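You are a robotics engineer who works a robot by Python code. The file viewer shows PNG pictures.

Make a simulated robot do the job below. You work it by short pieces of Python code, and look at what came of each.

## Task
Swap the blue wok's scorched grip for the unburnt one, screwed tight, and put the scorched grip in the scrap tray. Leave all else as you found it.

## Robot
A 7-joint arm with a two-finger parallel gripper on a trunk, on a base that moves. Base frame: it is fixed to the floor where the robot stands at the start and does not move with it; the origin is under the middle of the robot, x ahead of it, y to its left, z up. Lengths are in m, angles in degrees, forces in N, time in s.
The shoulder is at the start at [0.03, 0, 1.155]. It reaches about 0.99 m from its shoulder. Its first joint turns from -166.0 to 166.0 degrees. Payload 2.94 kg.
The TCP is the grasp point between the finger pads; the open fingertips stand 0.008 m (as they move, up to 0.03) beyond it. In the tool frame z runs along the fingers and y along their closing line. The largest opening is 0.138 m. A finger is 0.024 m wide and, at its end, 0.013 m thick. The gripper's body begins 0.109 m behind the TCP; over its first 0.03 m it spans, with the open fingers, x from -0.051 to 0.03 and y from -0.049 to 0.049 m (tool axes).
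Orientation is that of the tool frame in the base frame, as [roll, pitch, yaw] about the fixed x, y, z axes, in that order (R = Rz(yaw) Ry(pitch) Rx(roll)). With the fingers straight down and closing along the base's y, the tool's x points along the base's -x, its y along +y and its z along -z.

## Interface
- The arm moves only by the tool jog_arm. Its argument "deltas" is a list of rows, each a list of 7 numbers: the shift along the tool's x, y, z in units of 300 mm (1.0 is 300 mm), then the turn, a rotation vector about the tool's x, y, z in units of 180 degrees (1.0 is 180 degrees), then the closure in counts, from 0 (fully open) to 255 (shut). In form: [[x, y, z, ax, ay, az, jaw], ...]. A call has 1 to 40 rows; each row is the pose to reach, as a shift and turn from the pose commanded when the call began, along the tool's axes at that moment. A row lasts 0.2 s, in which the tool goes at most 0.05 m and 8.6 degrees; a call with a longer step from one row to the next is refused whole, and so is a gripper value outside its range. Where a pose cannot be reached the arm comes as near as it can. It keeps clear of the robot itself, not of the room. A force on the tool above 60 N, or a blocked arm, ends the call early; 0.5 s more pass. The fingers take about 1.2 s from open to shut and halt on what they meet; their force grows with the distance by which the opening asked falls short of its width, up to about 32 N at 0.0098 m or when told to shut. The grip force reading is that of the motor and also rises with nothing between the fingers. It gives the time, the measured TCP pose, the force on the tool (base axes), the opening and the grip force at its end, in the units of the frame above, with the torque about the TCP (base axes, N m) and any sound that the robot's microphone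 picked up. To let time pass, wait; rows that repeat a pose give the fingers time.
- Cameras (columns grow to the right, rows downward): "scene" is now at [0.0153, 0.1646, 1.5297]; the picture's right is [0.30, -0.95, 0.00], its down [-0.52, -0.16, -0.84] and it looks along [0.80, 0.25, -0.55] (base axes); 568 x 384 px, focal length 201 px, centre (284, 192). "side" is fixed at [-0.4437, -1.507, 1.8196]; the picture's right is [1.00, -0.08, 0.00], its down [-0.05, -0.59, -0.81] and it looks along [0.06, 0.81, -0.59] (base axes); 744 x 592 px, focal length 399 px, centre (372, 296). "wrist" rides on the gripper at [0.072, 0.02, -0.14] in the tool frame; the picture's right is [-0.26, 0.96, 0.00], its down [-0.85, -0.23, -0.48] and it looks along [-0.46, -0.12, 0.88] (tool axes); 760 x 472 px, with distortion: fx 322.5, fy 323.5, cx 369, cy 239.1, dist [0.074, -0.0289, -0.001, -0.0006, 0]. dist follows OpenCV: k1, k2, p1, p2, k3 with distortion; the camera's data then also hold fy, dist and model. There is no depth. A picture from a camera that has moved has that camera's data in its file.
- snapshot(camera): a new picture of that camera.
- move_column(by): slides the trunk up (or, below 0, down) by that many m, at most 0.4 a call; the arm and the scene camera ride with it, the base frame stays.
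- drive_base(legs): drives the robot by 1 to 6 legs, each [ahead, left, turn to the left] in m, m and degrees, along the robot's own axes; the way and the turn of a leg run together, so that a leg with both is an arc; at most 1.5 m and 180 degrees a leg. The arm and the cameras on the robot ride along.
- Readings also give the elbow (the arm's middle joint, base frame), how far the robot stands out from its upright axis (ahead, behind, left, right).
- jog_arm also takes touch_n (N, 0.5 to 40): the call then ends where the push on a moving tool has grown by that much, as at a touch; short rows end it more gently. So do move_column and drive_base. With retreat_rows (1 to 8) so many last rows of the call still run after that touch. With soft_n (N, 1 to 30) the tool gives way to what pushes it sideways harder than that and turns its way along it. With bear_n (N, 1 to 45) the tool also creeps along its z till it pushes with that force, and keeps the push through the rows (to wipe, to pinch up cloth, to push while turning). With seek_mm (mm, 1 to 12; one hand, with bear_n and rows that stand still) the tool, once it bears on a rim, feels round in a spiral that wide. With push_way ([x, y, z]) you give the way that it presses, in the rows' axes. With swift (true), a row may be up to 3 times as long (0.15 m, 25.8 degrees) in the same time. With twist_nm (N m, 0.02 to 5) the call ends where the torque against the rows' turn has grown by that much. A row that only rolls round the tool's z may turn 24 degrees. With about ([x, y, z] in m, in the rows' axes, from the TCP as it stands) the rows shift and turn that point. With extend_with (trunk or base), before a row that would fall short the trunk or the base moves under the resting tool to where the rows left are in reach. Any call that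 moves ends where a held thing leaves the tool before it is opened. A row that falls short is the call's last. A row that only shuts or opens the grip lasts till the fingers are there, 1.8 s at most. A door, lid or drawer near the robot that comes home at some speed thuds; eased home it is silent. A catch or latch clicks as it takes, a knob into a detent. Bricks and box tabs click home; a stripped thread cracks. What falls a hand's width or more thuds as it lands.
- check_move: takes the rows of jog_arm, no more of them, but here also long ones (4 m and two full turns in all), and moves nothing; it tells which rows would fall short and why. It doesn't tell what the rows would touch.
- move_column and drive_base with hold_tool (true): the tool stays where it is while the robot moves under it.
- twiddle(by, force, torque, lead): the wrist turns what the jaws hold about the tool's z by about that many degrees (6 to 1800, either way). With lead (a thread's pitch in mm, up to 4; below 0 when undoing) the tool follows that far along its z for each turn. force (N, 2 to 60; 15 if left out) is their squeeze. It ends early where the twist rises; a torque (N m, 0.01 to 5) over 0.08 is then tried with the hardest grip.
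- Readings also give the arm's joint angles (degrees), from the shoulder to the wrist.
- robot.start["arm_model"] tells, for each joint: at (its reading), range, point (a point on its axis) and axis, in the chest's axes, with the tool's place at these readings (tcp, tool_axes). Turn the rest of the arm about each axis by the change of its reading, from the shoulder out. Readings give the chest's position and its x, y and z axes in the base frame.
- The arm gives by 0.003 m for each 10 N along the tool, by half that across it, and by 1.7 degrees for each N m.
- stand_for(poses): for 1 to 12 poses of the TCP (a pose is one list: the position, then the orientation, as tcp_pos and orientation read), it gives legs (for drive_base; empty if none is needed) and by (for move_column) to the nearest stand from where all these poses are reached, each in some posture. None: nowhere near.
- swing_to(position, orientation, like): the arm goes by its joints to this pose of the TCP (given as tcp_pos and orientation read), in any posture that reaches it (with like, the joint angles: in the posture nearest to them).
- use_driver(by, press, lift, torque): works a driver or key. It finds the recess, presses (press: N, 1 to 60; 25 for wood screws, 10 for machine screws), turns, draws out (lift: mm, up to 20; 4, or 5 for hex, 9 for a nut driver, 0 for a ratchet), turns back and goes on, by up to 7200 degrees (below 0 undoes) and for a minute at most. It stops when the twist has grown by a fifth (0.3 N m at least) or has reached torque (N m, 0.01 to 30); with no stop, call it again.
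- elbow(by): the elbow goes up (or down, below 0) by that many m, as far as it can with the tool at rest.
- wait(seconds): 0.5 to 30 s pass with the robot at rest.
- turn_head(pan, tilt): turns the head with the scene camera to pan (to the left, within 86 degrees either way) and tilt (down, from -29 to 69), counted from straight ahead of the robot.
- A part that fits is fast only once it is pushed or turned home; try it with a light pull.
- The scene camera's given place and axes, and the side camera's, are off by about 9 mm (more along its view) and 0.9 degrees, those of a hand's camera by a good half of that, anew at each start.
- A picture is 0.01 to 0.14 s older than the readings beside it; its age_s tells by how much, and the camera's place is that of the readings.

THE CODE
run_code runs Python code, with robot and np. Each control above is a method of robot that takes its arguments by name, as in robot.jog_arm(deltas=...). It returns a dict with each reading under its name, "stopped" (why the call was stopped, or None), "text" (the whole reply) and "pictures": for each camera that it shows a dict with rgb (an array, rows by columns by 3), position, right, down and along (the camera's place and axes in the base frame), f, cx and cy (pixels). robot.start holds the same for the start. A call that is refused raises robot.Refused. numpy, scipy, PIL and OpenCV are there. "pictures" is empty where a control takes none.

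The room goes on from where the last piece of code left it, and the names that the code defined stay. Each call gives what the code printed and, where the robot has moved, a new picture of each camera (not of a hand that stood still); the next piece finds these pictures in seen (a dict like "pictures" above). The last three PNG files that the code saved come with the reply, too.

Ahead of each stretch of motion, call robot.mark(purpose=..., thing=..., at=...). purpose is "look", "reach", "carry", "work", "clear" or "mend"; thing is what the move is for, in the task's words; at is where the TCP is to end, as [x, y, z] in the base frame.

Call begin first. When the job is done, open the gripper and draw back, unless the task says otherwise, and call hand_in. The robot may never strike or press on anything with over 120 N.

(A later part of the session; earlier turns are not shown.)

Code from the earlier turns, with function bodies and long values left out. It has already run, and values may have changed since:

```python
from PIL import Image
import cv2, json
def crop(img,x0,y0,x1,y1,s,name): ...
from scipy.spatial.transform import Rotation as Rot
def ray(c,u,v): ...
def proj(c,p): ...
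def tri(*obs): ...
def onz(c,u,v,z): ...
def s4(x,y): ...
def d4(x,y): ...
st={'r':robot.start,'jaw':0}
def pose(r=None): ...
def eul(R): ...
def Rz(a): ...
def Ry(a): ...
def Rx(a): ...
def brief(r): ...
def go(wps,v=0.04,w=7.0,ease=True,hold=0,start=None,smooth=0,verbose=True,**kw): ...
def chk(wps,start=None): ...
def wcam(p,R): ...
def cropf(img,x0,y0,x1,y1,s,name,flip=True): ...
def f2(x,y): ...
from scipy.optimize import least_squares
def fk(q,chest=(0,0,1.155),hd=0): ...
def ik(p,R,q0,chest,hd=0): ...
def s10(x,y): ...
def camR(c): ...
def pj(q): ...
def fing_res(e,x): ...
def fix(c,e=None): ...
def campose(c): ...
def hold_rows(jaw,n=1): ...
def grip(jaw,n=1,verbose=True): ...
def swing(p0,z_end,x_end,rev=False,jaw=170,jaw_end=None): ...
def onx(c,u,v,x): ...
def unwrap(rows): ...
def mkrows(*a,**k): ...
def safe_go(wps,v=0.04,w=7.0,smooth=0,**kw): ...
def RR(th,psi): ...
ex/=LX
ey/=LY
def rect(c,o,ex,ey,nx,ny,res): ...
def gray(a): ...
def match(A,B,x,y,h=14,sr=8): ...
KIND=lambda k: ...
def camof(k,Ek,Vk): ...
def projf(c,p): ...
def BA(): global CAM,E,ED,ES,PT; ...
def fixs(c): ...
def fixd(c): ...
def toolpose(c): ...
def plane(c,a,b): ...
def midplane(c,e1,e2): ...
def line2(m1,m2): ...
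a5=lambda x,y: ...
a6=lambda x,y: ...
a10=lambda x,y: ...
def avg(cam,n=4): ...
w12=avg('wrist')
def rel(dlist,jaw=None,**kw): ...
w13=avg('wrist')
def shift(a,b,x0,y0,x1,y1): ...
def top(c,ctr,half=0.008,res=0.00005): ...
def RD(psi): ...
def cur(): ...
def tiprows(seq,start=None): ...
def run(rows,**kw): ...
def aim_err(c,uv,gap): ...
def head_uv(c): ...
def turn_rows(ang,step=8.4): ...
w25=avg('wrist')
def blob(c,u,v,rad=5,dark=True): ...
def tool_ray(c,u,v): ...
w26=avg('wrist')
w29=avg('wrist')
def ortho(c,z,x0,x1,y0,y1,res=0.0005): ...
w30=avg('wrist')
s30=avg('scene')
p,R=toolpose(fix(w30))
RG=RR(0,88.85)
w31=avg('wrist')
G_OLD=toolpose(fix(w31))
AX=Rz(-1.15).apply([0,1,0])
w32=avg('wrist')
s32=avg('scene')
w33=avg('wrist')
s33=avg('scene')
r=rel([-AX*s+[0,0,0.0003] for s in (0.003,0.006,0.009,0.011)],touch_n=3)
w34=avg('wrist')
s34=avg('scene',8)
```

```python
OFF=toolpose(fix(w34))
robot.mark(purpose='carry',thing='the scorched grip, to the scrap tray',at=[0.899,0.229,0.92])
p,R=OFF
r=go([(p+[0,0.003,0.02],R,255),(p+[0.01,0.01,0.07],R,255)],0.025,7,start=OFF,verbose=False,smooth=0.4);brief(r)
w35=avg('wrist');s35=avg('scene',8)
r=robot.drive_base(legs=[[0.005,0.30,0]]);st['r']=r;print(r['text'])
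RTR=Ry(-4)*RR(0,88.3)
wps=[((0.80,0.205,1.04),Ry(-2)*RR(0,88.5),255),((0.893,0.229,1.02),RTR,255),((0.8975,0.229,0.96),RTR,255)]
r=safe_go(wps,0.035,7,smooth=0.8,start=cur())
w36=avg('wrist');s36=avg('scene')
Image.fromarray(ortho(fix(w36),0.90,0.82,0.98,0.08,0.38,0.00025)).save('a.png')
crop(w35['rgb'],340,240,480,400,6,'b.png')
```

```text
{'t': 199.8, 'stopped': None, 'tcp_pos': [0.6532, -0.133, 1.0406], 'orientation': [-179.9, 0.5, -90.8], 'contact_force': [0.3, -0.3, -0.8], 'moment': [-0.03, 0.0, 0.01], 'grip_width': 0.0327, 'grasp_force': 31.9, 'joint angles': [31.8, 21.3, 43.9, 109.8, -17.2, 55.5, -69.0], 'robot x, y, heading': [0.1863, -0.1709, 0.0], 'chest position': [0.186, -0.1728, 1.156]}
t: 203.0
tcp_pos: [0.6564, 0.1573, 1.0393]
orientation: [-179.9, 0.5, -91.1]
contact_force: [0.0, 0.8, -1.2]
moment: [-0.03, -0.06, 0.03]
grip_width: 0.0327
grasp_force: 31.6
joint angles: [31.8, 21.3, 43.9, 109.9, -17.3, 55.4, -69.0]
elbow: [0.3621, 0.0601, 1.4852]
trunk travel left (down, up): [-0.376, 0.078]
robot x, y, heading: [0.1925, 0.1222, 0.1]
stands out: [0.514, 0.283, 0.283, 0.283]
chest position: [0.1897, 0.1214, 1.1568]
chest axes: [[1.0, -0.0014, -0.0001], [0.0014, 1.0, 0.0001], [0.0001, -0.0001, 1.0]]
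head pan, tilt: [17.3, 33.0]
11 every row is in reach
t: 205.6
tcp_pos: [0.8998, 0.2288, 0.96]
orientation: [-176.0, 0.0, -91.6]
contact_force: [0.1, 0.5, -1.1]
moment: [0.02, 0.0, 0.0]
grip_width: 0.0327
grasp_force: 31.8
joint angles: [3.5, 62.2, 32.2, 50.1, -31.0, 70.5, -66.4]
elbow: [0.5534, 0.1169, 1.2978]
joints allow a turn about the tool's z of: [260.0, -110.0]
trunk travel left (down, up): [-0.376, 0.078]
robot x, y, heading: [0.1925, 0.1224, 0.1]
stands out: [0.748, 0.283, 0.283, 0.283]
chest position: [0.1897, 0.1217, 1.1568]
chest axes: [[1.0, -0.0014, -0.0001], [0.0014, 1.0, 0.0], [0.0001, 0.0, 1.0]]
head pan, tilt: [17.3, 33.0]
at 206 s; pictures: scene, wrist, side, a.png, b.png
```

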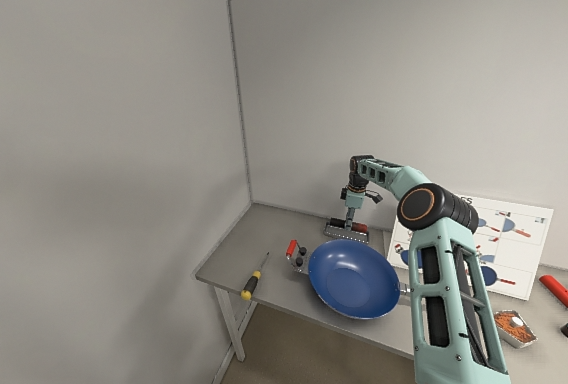

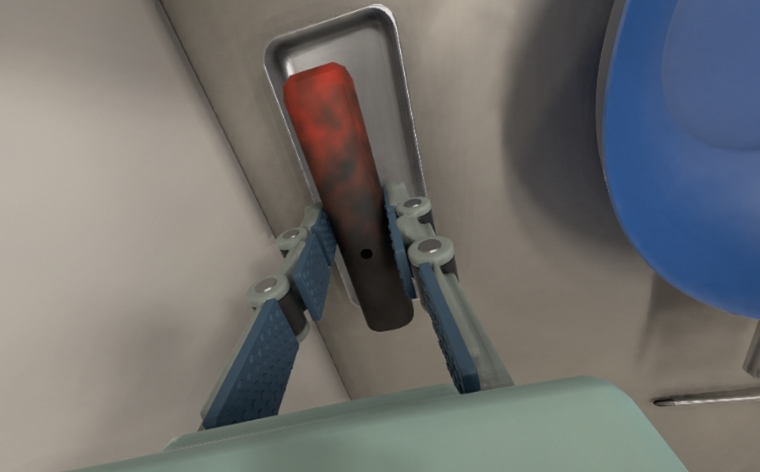

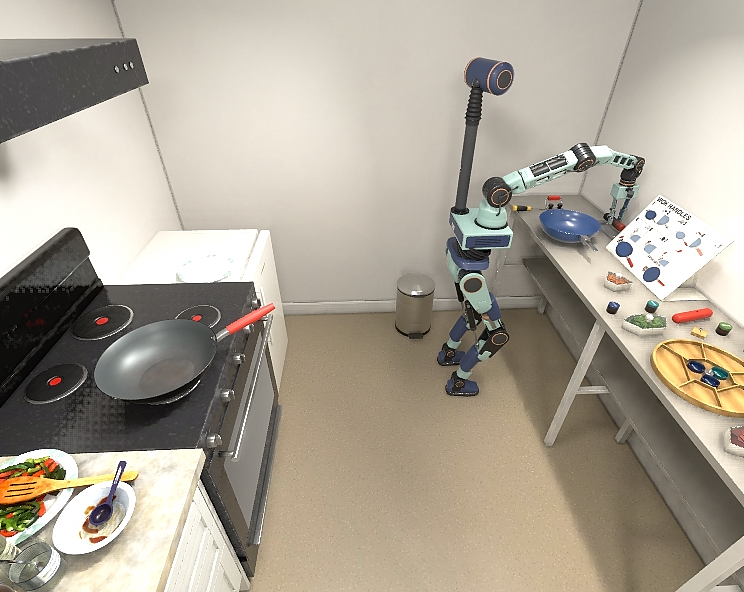

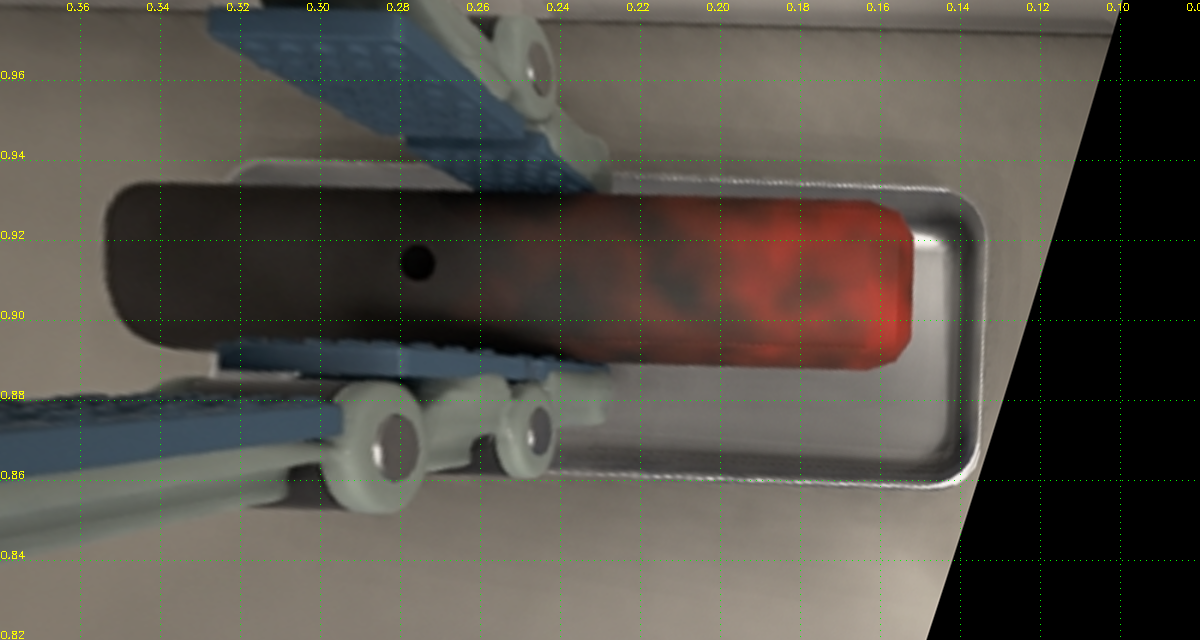

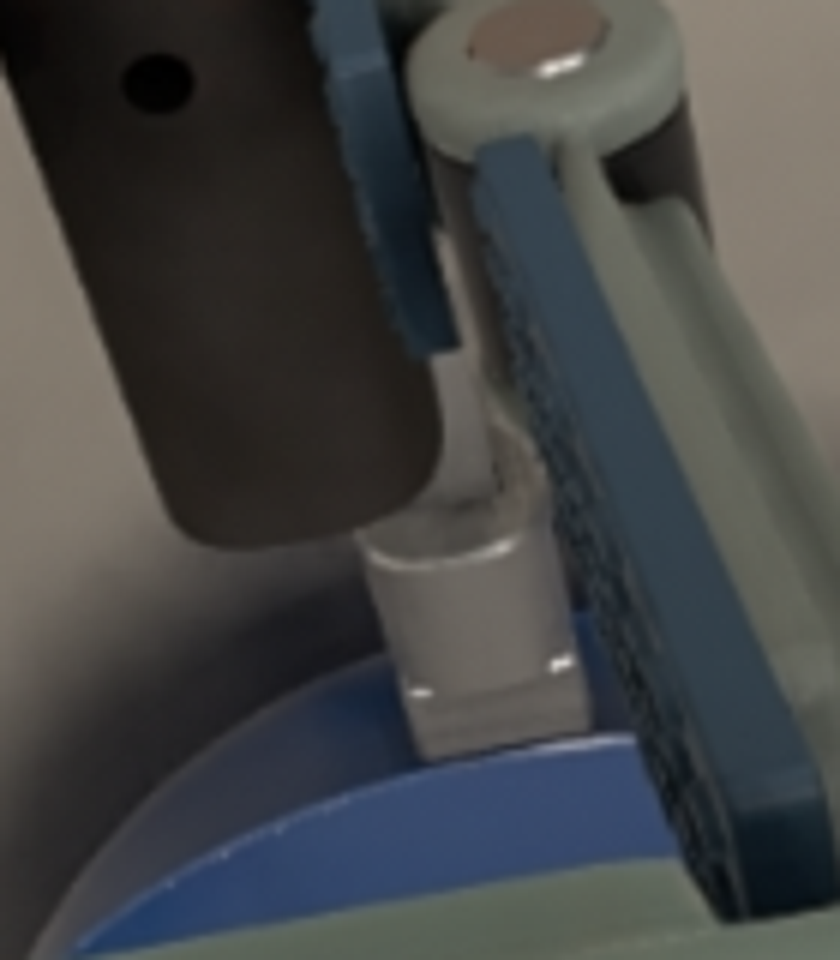

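```python
p,R=cur();print(p)
dx=0.898-p[0];dy=0.2285-p[1]
r=rel([(dx,dy,-z) for z in (0.005,0.012,0.02,0.027,0.032,0.035,0.038,0.040,0.042,0.044,0.046)],touch_n=2.5);print(r['text'])
w37=avg('wrist')
if r['stopped'] and r['tcp_pos'][2]<0.925:
    robot.mark(purpose='clear',thing='the scorched grip',at=[0.88,0.22,1.02])
    r=grip(180)
    p,R=cur()
    r=go([(p+R.apply([0,0,-0.05]),R,178),((0.84,0.20,1.04),RR(0,80),165),((0.74,0.0+0.10,1.06),RR(0,55),155)],0.04,7,smooth=1,start=(p,R))
    w38=avg('wrist');s38=avg('scene')
    crop(s38['rgb'],310,200,400,260,12,'a.png')
```

```text
[0.8995 0.2285 0.96  ]
t: 208.0
tcp_pos: [0.8952, 0.2303, 0.9222]
orientation: [-176.0, 0.0, -91.6]
contact_force: [0.1, -0.2, -0.4]
moment: [0.1, 0.04, 0.03]
grip_width: 0.0327
grasp_force: 31.6
joint angles: [3.6, 63.9, 31.2, 53.0, -31.5, 66.1, -65.3]
elbow: [0.5579, 0.1186, 1.2883]
joints allow a turn about the tool's z of: [260.0, -110.0]
trunk travel left (down, up): [-0.376, 0.078]
robot x, y, heading: [0.1925, 0.1224, 0.1]
stands out: [0.744, 0.283, 0.283, 0.283]
chest position: [0.1897, 0.1217, 1.1567]
chest axes: [[1.0, -0.0014, -0.0001], [0.0014, 1.0, 0.0], [0.0001, 0.0, 1.0]]
head pan, tilt: [17.3, 33.0]
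stopped in row 8: the force on the tool changed by as much as was asked; the commanded pose now lies on the row's line, as far along as the tool got
{'t': 208.6, 'stopped': None, 'tcp_pos': [0.8953, 0.23, 0.9224], 'orientation': [-176.0, 0.1, -91.6], 'contact_force': [0.5, 0.4, 0.9], 'moment': [0.02, 0.0, 0.01], 'grip_width': 0.0408, 'grasp_force': 0.0, 'joint angles': [3.7, 63.9, 31.3, 52.9, -31.4, 66.1, -65.4], 'robot x, y, heading': [0.1925, 0.1224, 0.1], 'chest position': [0.1895, 0.1217, 1.1568]}
t: 211.2
tcp_pos: [0.7384, 0.1017, 1.0589]
orientation: [180.0, 0.1, -125.1]
contact_force: [-0.1, -0.1, -0.3]
moment: [0.01, -0.03, 0.01]
grip_width: 0.0537
grasp_force: 0.1
joint angles: [23.6, 29.2, 29.4, 90.9, -15.3, 63.9, -45.3]
elbow: [0.4131, 0.0584, 1.4549]
joints allow a turn about the tool's z of: [270.0, -160.0]
trunk travel left (down, up): [-0.376, 0.078]
robot x, y, heading: [0.1925, 0.1224, 0.1]
stands out: [0.604, 0.283, 0.283, 0.283]
chest position: [0.1897, 0.1217, 1.1567]
chest axes: [[1.0, -0.0014, -0.0001], [0.0014, 1.0, 0.0], [0.0001, 0.0, 1.0]]
head pan, tilt: [17.3, 33.0]
at 211 s; pictures: scene, wrist, side, a.png
```

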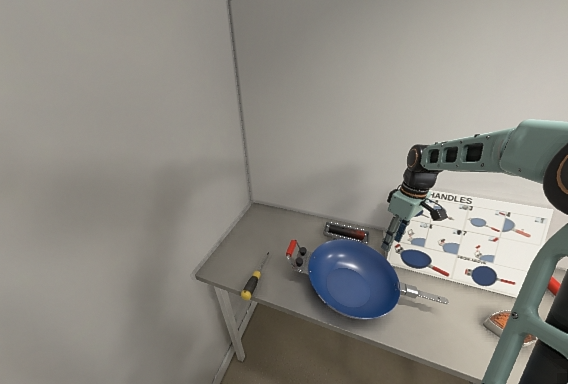

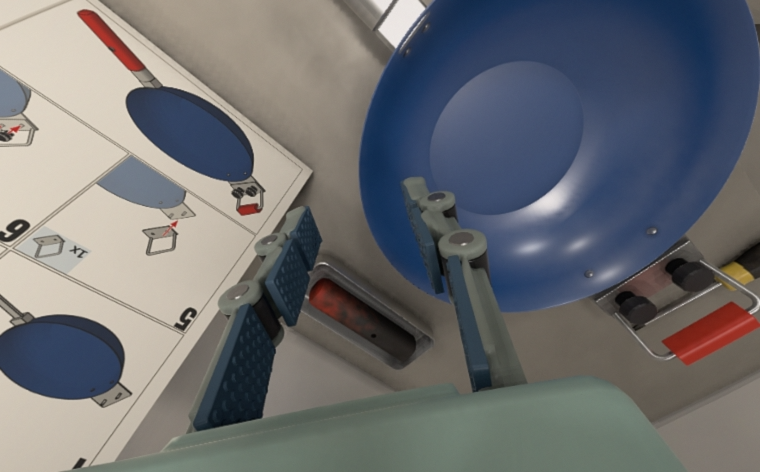

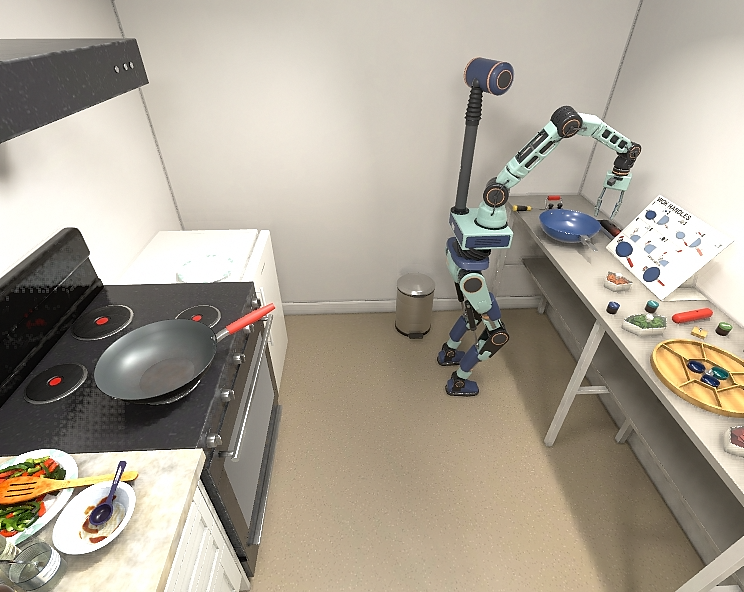

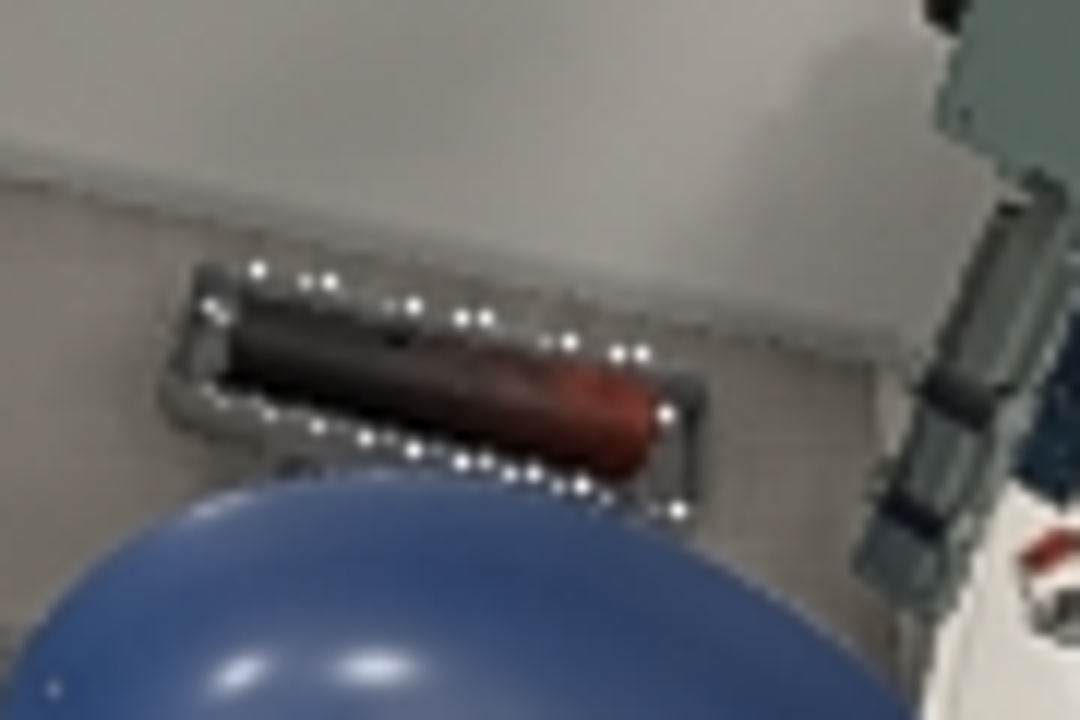

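```python
ob=[(fix(c_),*blob(c_,*q,rad=r_)) for c_,q,r_ in ((w25,(356.5,291),6),(w26,(353.5,320),7),(w29,(354.5,346),7),(w12,(137,329),3),(w13,(132,332),3))]
print([o[1:] for o in ob]);NH,e=tri(*ob);print(NH,e)
U=np.array([np.cos(np.radians(9)),np.sin(np.radians(9)),0]);pg=NH-U*0.0166
robot.mark(purpose='reach',thing='the unburnt grip',at=[pg[0],pg[1],0.918])
r=robot.drive_base(legs=[[-0.005,-0.305,0]]);st['r']=r;brief(r)
wps=[((0.76,-0.38,1.05),RR(0,30),155),((pg[0],pg[1],1.02),RR(0,9),155),((pg[0],pg[1],0.96),RR(0,9),155)]
r=safe_go(wps,0.035,7,smooth=0.9,start=cur())
w39=avg('wrist')
def ortho2(c,ctr,az,l0,l1,hw,res=0.0002):
    u=np.array([np.cos(np.radians(az)),np.sin(np.radians(az)),0]);n=np.array([-u[1],u[0],0])
    a=rect(c,np.array(ctr)+u*l1-n*hw,-u,n,int(round((l1-l0)/res)),int(round(2*hw/res)),res).copy()
    for x in np.arange(np.ceil(l0/0.02)*0.02,l1,0.02):
        i=int(round((l1-x)/res));a[::6,i:i+1]=(0,255,0);cv2.putText(a,f'{x:.2f}',(i-14,10),0,0.35,(255,255,0),1)
    for y in (-0.016,0,0.016): j=int(round((hw+y)/res));a[j:j+1,::6]=(0,255,0)
    return a
ZT=NH[2]-0.0158
Image.fromarray(np.vstack([ortho2(fix(w39),[pg[0],pg[1],ZT],9,-0.10,0.11,0.035),ortho2(fix(w30),[0.6448,-0.0551,0.9486],88.85,-0.10,0.11,0.035)])).save('a.png')
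```

```text
[(np.float64(356.5042991195377), np.float64(291.11650890045297)), (np.float64(353.7053895410793), np.float64(319.7612951371904)), (np.float64(354.4200092682807), np.float64(346.5876691457187)), (np.float64(137.54410976248985), np.float64(331.410704715992)), (np.float64(132.0258414800659), np.float64(334.6754810782756))]
[ 0.8262 -0.4549  0.913 ] [0.001, 0.0016, 0.0004, 0.0018, 0.0006]
{'t': 214.5, 'stopped': None, 'tcp_pos': [0.7328, -0.2059, 1.0595], 'orientation': [179.9, 0.0, -125.5], 'contact_force': [0.0, 0.2, -1.0], 'moment': [0.04, -0.03, -0.01], 'grip_width': 0.0537, 'grasp_force': 0.0, 'joint angles': [23.4, 29.3, 29.4, 90.7, -15.4, 64.1, -45.3], 'robot x, y, heading': [0.1842, -0.1821, -0.3], 'chest position': [0.1849, -0.1839, 1.1555]}
12 every row is in reach
t: 217.2
tcp_pos: [0.8083, -0.4568, 0.96]
orientation: [179.8, 0.2, -171.2]
contact_force: [0.9, 0.9, -0.1]
moment: [-0.01, 0.02, 0.02]
grip_width: 0.0537
grasp_force: 0.0
joint angles: [30.4, 56.2, 13.1, 56.3, -11.4, 68.6, -28.1]
elbow: [0.4915, -0.3412, 1.3275]
joints allow a turn about the tool's z of: [220.0, -160.0]
trunk travel left (down, up): [-0.376, 0.078]
robot x, y, heading: [0.1842, -0.1823, -0.3]
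stands out: [0.679, 0.283, 0.283, 0.32]
chest position: [0.185, -0.1842, 1.1555]
chest axes: [[1.0, -0.0074, 0.0], [0.0074, 1.0, 0.0], [0.0, 0.0, 1.0]]
head pan, tilt: [17.3, 33.0]
at 217 s; pictures: scene, wrist, side, a.png
```

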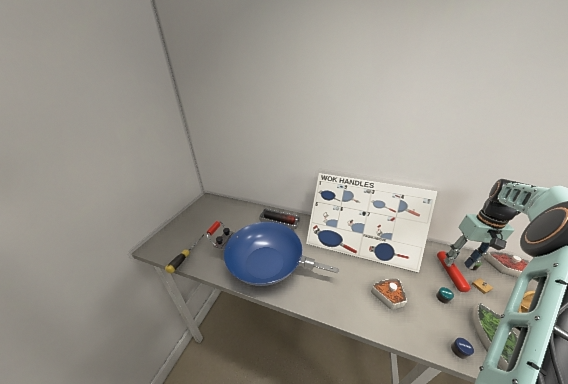

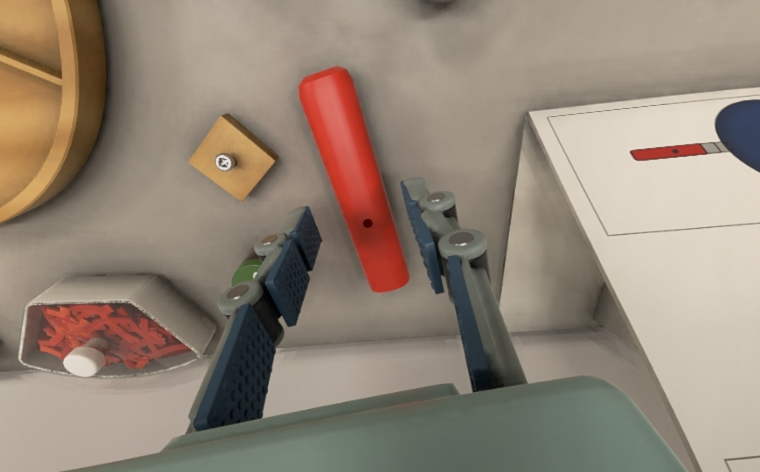

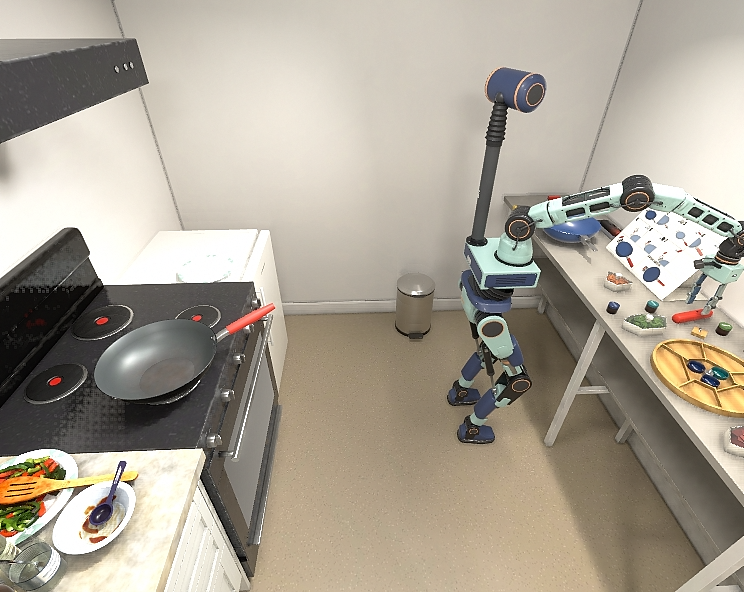

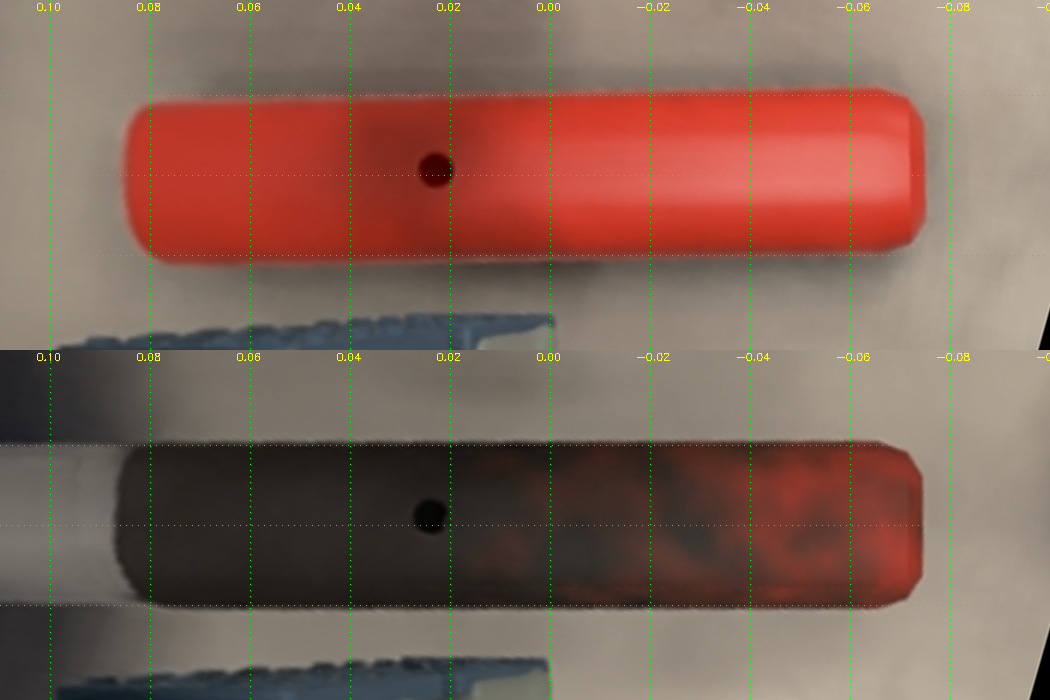

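```python
N=np.array([-U[1],U[0],0]);tg=np.array([pg[0],pg[1],0.918])-U*0.0008+N*0.0003
r=go([(tg,RR(0,10.1),170)],0.018,7,start=toolpose(fix(w39)),verbose=False);brief(r)
r=grip(255)
w40=avg('wrist');G_NEW=toolpose(fix(w40));print(G_NEW[0],eul(G_NEW[1]))
def edges(a): return cv2.Canny(cv2.GaussianBlur(a,(0,0),2),12,30)
A=cv2.resize(w34['rgb'][50:345,260:440],None,fx=4,fy=4,interpolation=cv2.INTER_CUBIC);B=cv2.resize(w40['rgb'][50:345,260:440],None,fx=4,fy=4,interpolation=cv2.INTER_CUBIC)
B[edges(A)>0]=(0,255,0);Image.fromarray(B).save('a.png')
print(blob(w34,366.5,254,7),blob(w40,366.5,254,8))
```

```text
{'t': 219.1, 'stopped': None, 'tcp_pos': [0.8105, -0.4578, 0.9174], 'orientation': [-179.9, 0.0, -169.9], 'contact_force': [0.1, 0.4, 0.5], 'moment': [0.02, 0.02, 0.01], 'grip_width': 0.0457, 'grasp_force': 0.1, 'joint angles': [30.2, 59.3, 12.7, 57.5, -12.0, 64.3, -28.9], 'robot x, y, heading': [0.1842, -0.1823, -0.3], 'chest position': [0.1849, -0.1842, 1.1555]}
{'t': 219.6, 'stopped': None, 'tcp_pos': [0.8105, -0.4577, 0.9174], 'orientation': [-179.9, 0.0, -169.8], 'contact_force': [0.0, 0.7, 0.6], 'moment': [0.0, -0.02, 0.02], 'grip_width': 0.0329, 'grasp_force': 31.9, 'joint angles': [30.2, 59.3, 12.7, 57.4, -12.0, 64.3, -28.9], 'robot x, y, heading': [0.1842, -0.1823, -0.3], 'chest position': [0.1849, -0.1842, 1.1555]}
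[ 0.8092 -0.4575  0.9177] [ 179.9702    0.107  -169.9303]
(np.float64(366.2788561517974), np.float64(253.93796530265809)) (np.float64(367.0025423835409), np.float64(255.50173352189123))
at 220 s; pictures: scene, wrist, side, a.png
```

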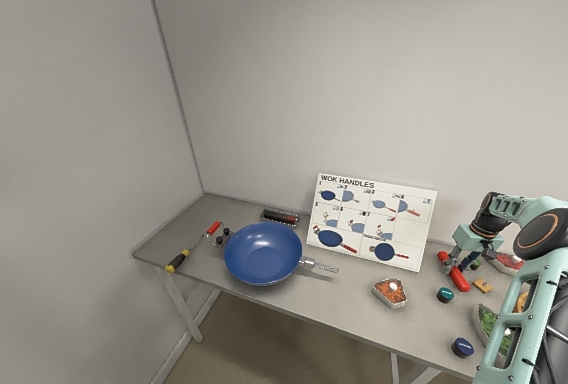

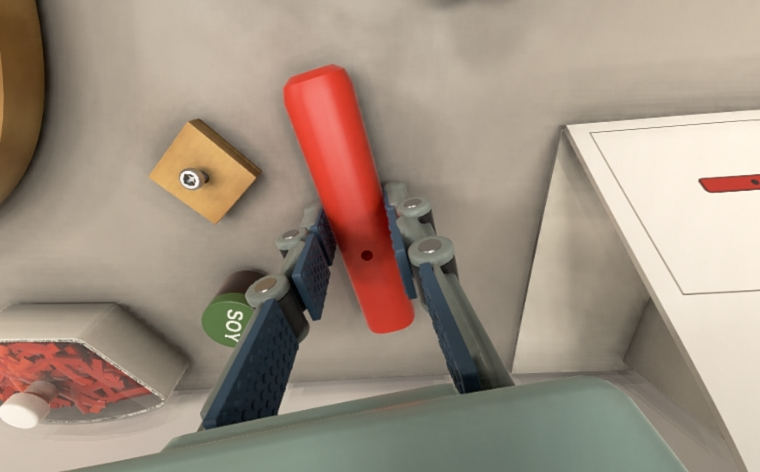

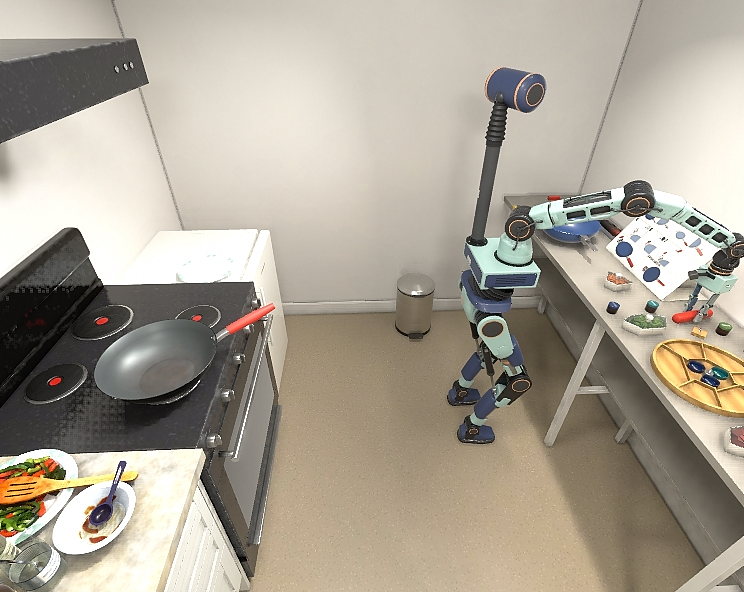

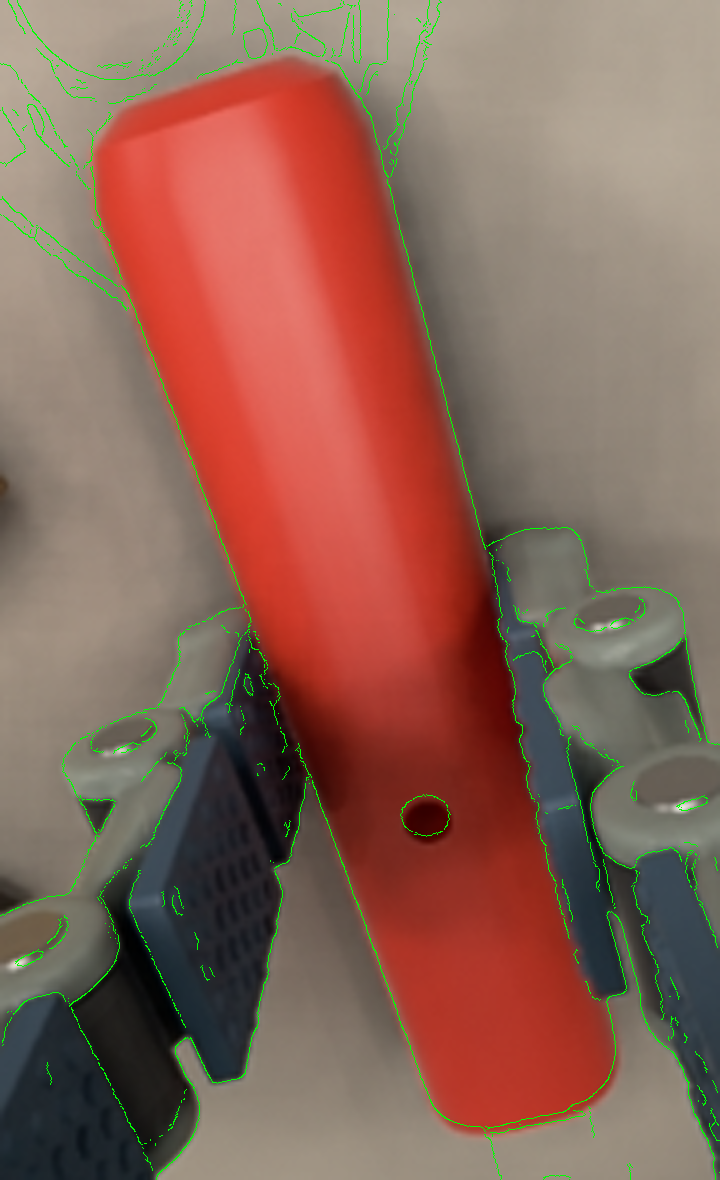

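```python
p,R=G_NEW
RI=Rot.from_euler('xyz',[180,0.3,-91.1],degrees=True)
PRE=np.array([0.6424,-0.141,0.9702])
robot.mark(purpose='carry',thing="the unburnt grip, onto the wok's tang",at=[0.6448,-0.056,0.9702])
wps=[(p+[-0.003,0,0.05],R,255),((0.73,-0.42,1.02),RR(0,35),255),((0.66,-0.26,1.03),RR(0,75),255),(PRE+[0,-0.004,0.05],RI,255),(PRE+[0,-0.001,0.016],RI,255)]
r=safe_go(wps,0.035,7,smooth=0.9,start=G_NEW)
w41=avg('wrist');print(toolpose(fix(w41))[0])
Image.fromarray(np.vstack([ortho(fix(w41),0.9516,0.61,0.68,-0.25,0.04,0.0002),ortho(fix(w34),0.9516,0.61,0.68,-0.25,0.04,0.0002)])).save('a.png')
```

```text
18 every row is in reach
t: 223.8
tcp_pos: [0.6412, -0.1426, 0.9847]
orientation: [179.7, 0.0, -90.9]
contact_force: [0.3, -1.1, -1.1]
moment: [0.05, -0.01, -0.02]
grip_width: 0.0329
grasp_force: 31.8
joint angles: [25.7, 24.9, 38.1, 114.6, -20.5, 47.5, -65.6]
elbow: [0.3821, -0.2447, 1.4712]
joints allow a turn about the tool's z of: [310.0, -140.0]
trunk travel left (down, up): [-0.376, 0.078]
robot x, y, heading: [0.1842, -0.1823, -0.3]
stands out: [0.508, 0.283, 0.283, 0.283]
chest position: [0.1848, -0.1842, 1.1554]
chest axes: [[1.0, -0.0073, 0.0001], [0.0073, 1.0, 0.0], [-0.0001, 0.0, 1.0]]
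head pan, tilt: [17.3, 33.0]
[ 0.6407 -0.1439  0.9845]
at 224 s; pictures: scene, wrist, side, a.png
```

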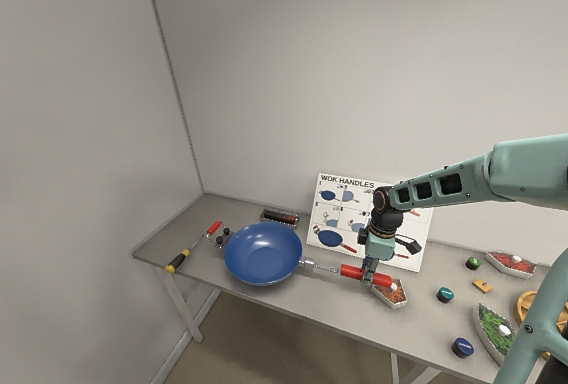

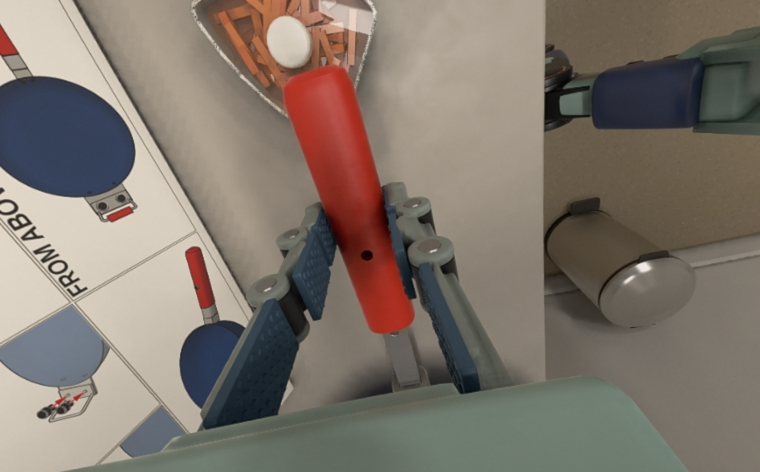

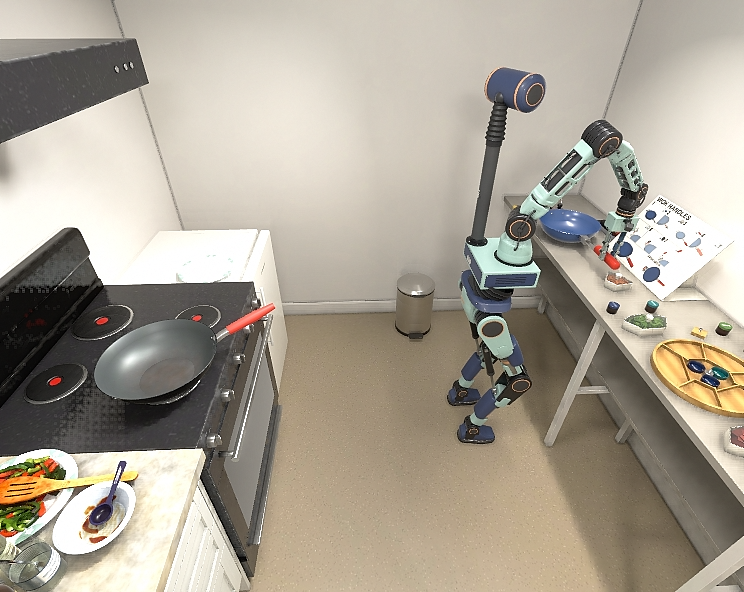

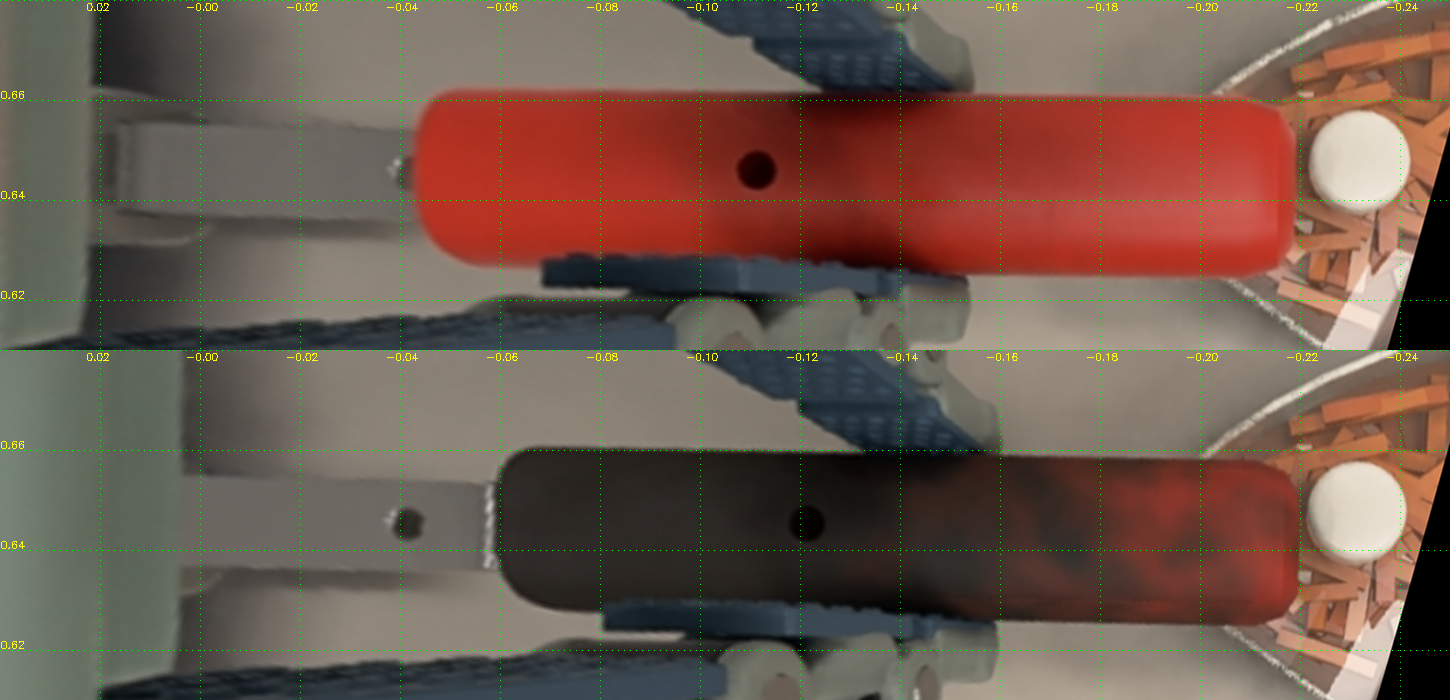

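```python
r=go([(PRE,RI,255)],0.006,7,start=cur(),verbose=False,ease=False,touch_n=2.5);brief(r)
w42=avg('wrist');print(toolpose(fix(w42))[0],eul(toolpose(fix(w42))[1]))
nS=np.cross(ex,ey);S0=PT['bl']
nS=np.cross(PT['br']-PT['bl'],PT['tl']-PT['bl']);nS/=np.linalg.norm(nS)
def onsheet(c,u,v):
    o,d=ray(c,u,v);return o+d*((S0-o)@nS)/(d@nS)
def relpose(ref,new,extra=()):
    c=fix(ref);A=cv2.cvtColor(ref['rgb'],cv2.COLOR_RGB2GRAY);B=cv2.cvtColor(new['rgb'],cv2.COLOR_RGB2GRAY)
    def hp(x):
        x=x.astype(np.float32);m=cv2.GaussianBlur(x,(0,0),6);return np.clip(128+100*(x-m)/(m+10),0,255).astype(np.uint8)
    A,B=hp(A),hp(B)
    m1=np.zeros_like(A);cv2.fillPoly(m1,[np.array([(5,20),(150,200),(200,280),(185,400),(130,440),(5,460)])],255)
    m2=np.zeros_like(A);cv2.fillPoly(m2,[np.array([(190,8),(370,8),(360,50),(275,55),(270,105)])],255)
    P3=[];uv=[]
    for m,f in ((m1,lambda u,v:onsheet(c,u,v)),(m2,lambda u,v:onz(c,u,v,0.907))):
        for u,v in cv2.goodFeaturesToTrack(A,40,0.05,8,mask=m)[:,0]: P3.append(f(u+.5,v+.5));uv.append((u,v))
    for u,v,z in extra: P3.append(onz(c,u,v,z));uv.append((u-.5,v-.5))
    P3=np.array(P3);uv=np.array(uv,np.float32)
    g=(projf(fix(new),P3)-0.5).astype(np.float32)
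    q,ok,er=cv2.calcOpticalFlowPyrLK(A,B,uv,g.copy(),winSize=(13,13),maxLevel=0,flags=cv2.OPTFLOW_USE_INITIAL_FLOW)
    ok=(ok[:,0]>0)&(np.linalg.norm(q-g,axis=1)<6);cn=fix(new);pn,Rn=toolpose(cn)
    def cam(x):
        dR=Rot.from_rotvec(x[3:]);d=dict(cn);d['position']=pn+x[:3]+dR.apply(cn['position']-pn)
        for k in ('right','down','along'):d[k]=dR.apply(cn[k])
        return d
    so=least_squares(lambda x:np.r_[((projf(cam(x),P3[ok])-q[ok]-0.5)/0.25).ravel(),x[:3]/0.0012,x[3:]/0.003],np.zeros(6),loss='cauchy',x_scale=0.001)
    print(ok.sum(),'median res',np.median(np.abs(so.fun))*0.25,'corr',so.x[:3]*1000,np.degrees(so.x[3:]))
    return cam(so.x)
c42=relpose(w34,w42,[(399.4,347,0.9516)]);print(toolpose(c42)[0],eul(toolpose(c42)[1]),OFF[0],eul(OFF[1]))
c33=relpose(w34,w33);print(toolpose(c33)[0],eul(toolpose(c33)[1]))
Image.fromarray(np.vstack([ortho(c_,0.9516,0.61,0.68,-0.25,0.04,0.0002) for c_ in (c42,fix(w34),c33)])).save('a.png')
```

```text
{'t': 224.8, 'stopped': None, 'tcp_pos': [0.6446, -0.1403, 0.9698], 'orientation': [-179.9, 0.1, -90.8], 'contact_force': [0.3, 0.0, 0.3], 'moment': [-0.04, -0.02, 0.01], 'grip_width': 0.0329, 'grasp_force': 31.3, 'joint angles': [24.5, 26.6, 37.0, 114.9, -22.1, 45.3, -64.3], 'robot x, y, heading': [0.1842, -0.1823, -0.3], 'chest position': [0.185, -0.1843, 1.1554]}
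[ 0.6444 -0.1403  0.9709] [-179.8414    0.1713  -90.7536]
61 median res 0.06677556035767918 corr [-0.3157 -1.3899 -1.4217] [ 0.0096 -0.0441 -0.2437]
[ 0.6441 -0.1416  0.9695] [-179.7974    0.1815  -90.9972] [ 0.6422 -0.1446  0.9698] [-179.7867    0.5387  -91.0192]
54 median res 0.09687733222779116 corr [-0.3002  1.1698  0.0668] [ 0.0247 -0.0562 -0.1984]
[ 0.6422 -0.1331  0.969 ] [-179.7445    0.5724  -91.0877]
at 225 s; pictures: scene, wrist, side, a.png
```

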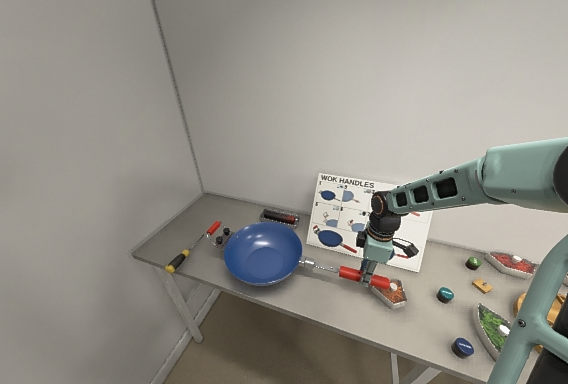

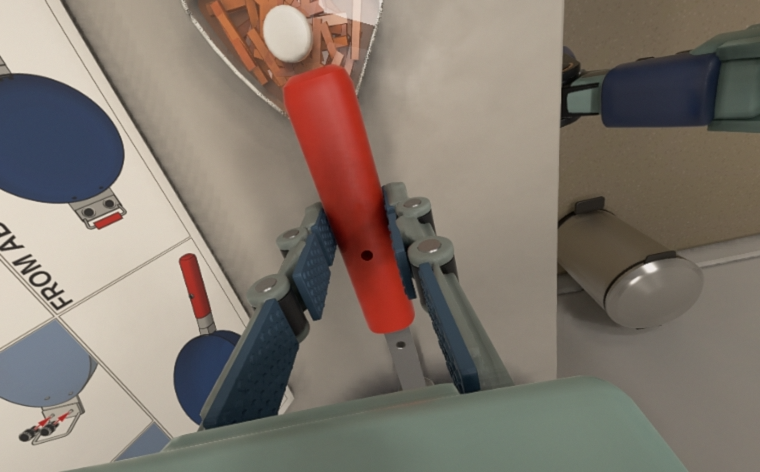

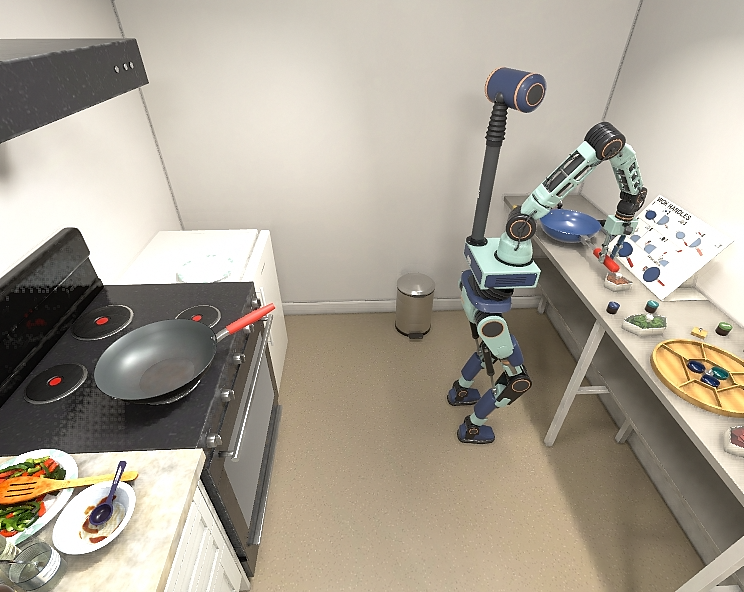

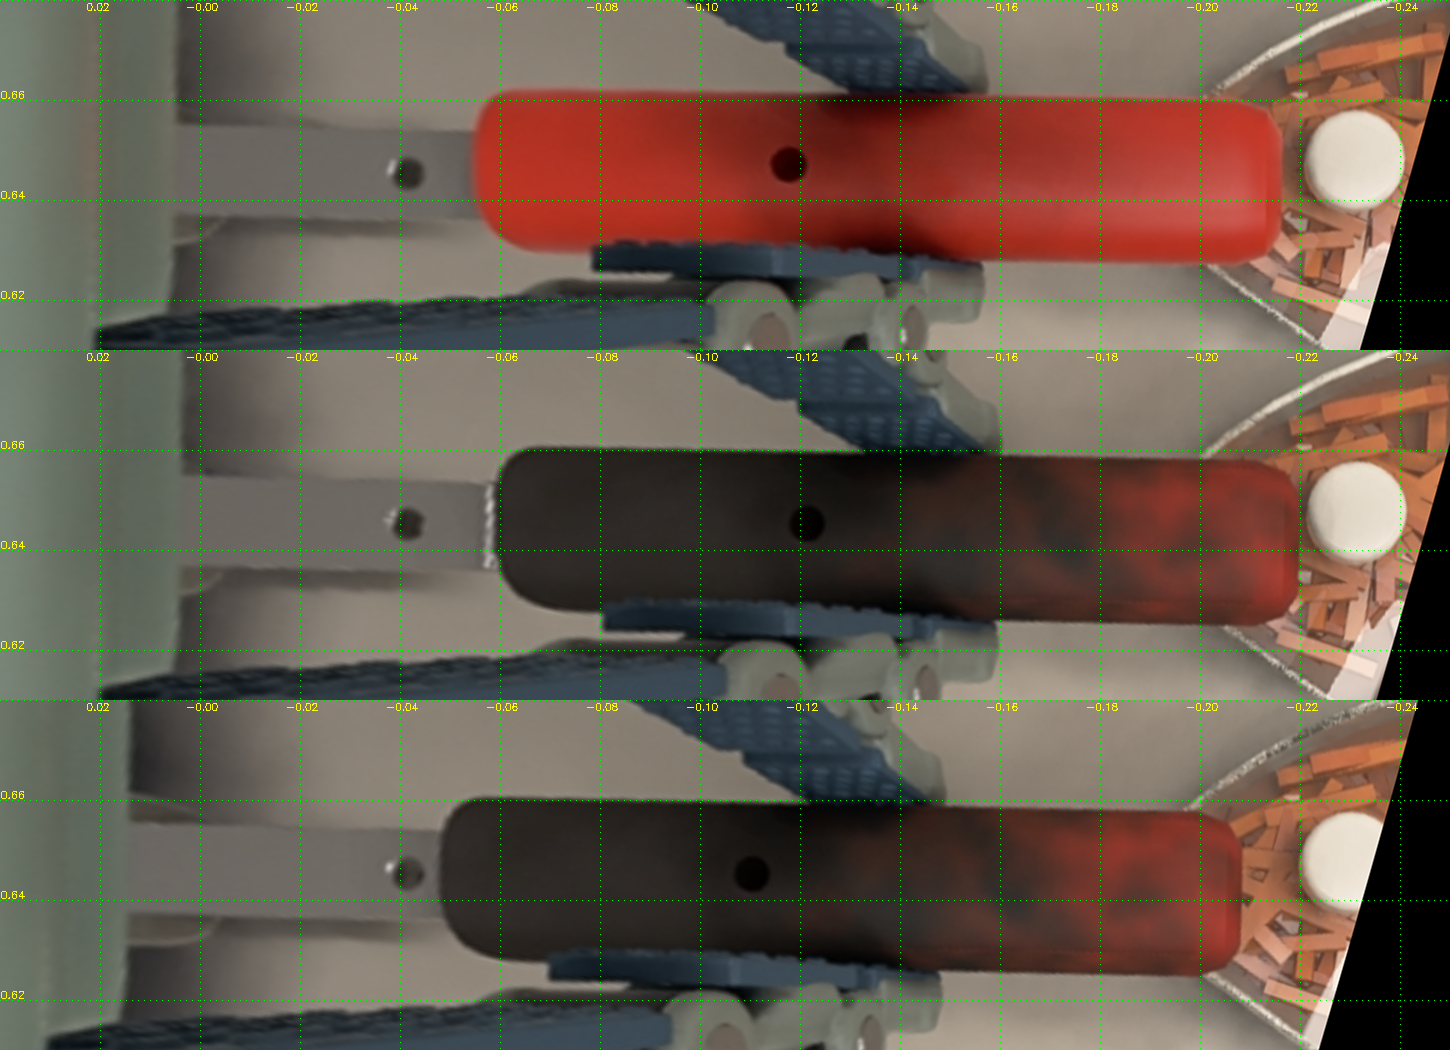

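```python
robot.mark(purpose='work',thing='slide the unburnt grip onto the tang',at=[0.6443,-0.056,0.9702])
o=np.array([-0.0018,0,0])
r=rel([o+AX*s for s in (0.001,0.003,0.005,0.007,0.009,0.011,0.013,0.016,0.02)],touch_n=3);print(r['text'])
w43=avg('wrist');c43=relpose(w34,w43);print(toolpose(c43)[0],eul(toolpose(c43)[1]))
Image.fromarray(np.vstack([ortho(c_,0.9516,0.61,0.68,-0.25,0.04,0.0002) for c_ in (c43,c33)])).save('a.png')
```

```text
t: 227.0
tcp_pos: [0.6434, -0.1209, 0.9714]
orientation: [-179.9, 0.0, -90.9]
contact_force: [-0.1, -0.2, -2.6]
moment: [-0.15, 0.02, 0.0]
grip_width: 0.0329
grasp_force: 31.8
joint angles: [21.6, 26.7, 36.9, 114.7, -22.4, 45.6, -61.2]
elbow: [0.3971, -0.2344, 1.4651]
joints allow a turn about the tool's z of: [300.0, -140.0]
trunk travel left (down, up): [-0.376, 0.078]
robot x, y, heading: [0.1842, -0.1823, -0.3]
stands out: [0.509, 0.283, 0.283, 0.283]
chest position: [0.1851, -0.1842, 1.1554]
chest axes: [[1.0, -0.0074, -0.0002], [0.0074, 1.0, -0.0001], [0.0002, 0.0001, 1.0]]
head pan, tilt: [17.3, 33.0]
35 median res 0.16510093952919647 corr [-0.2524 -1.3027 -1.2604] [-0.0495 -0.2    -0.2018]
[ 0.643  -0.1224  0.9693] [-179.5792   -0.1184  -91.2175]
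at 227 s; pictures: scene, wrist, side, a.png
```

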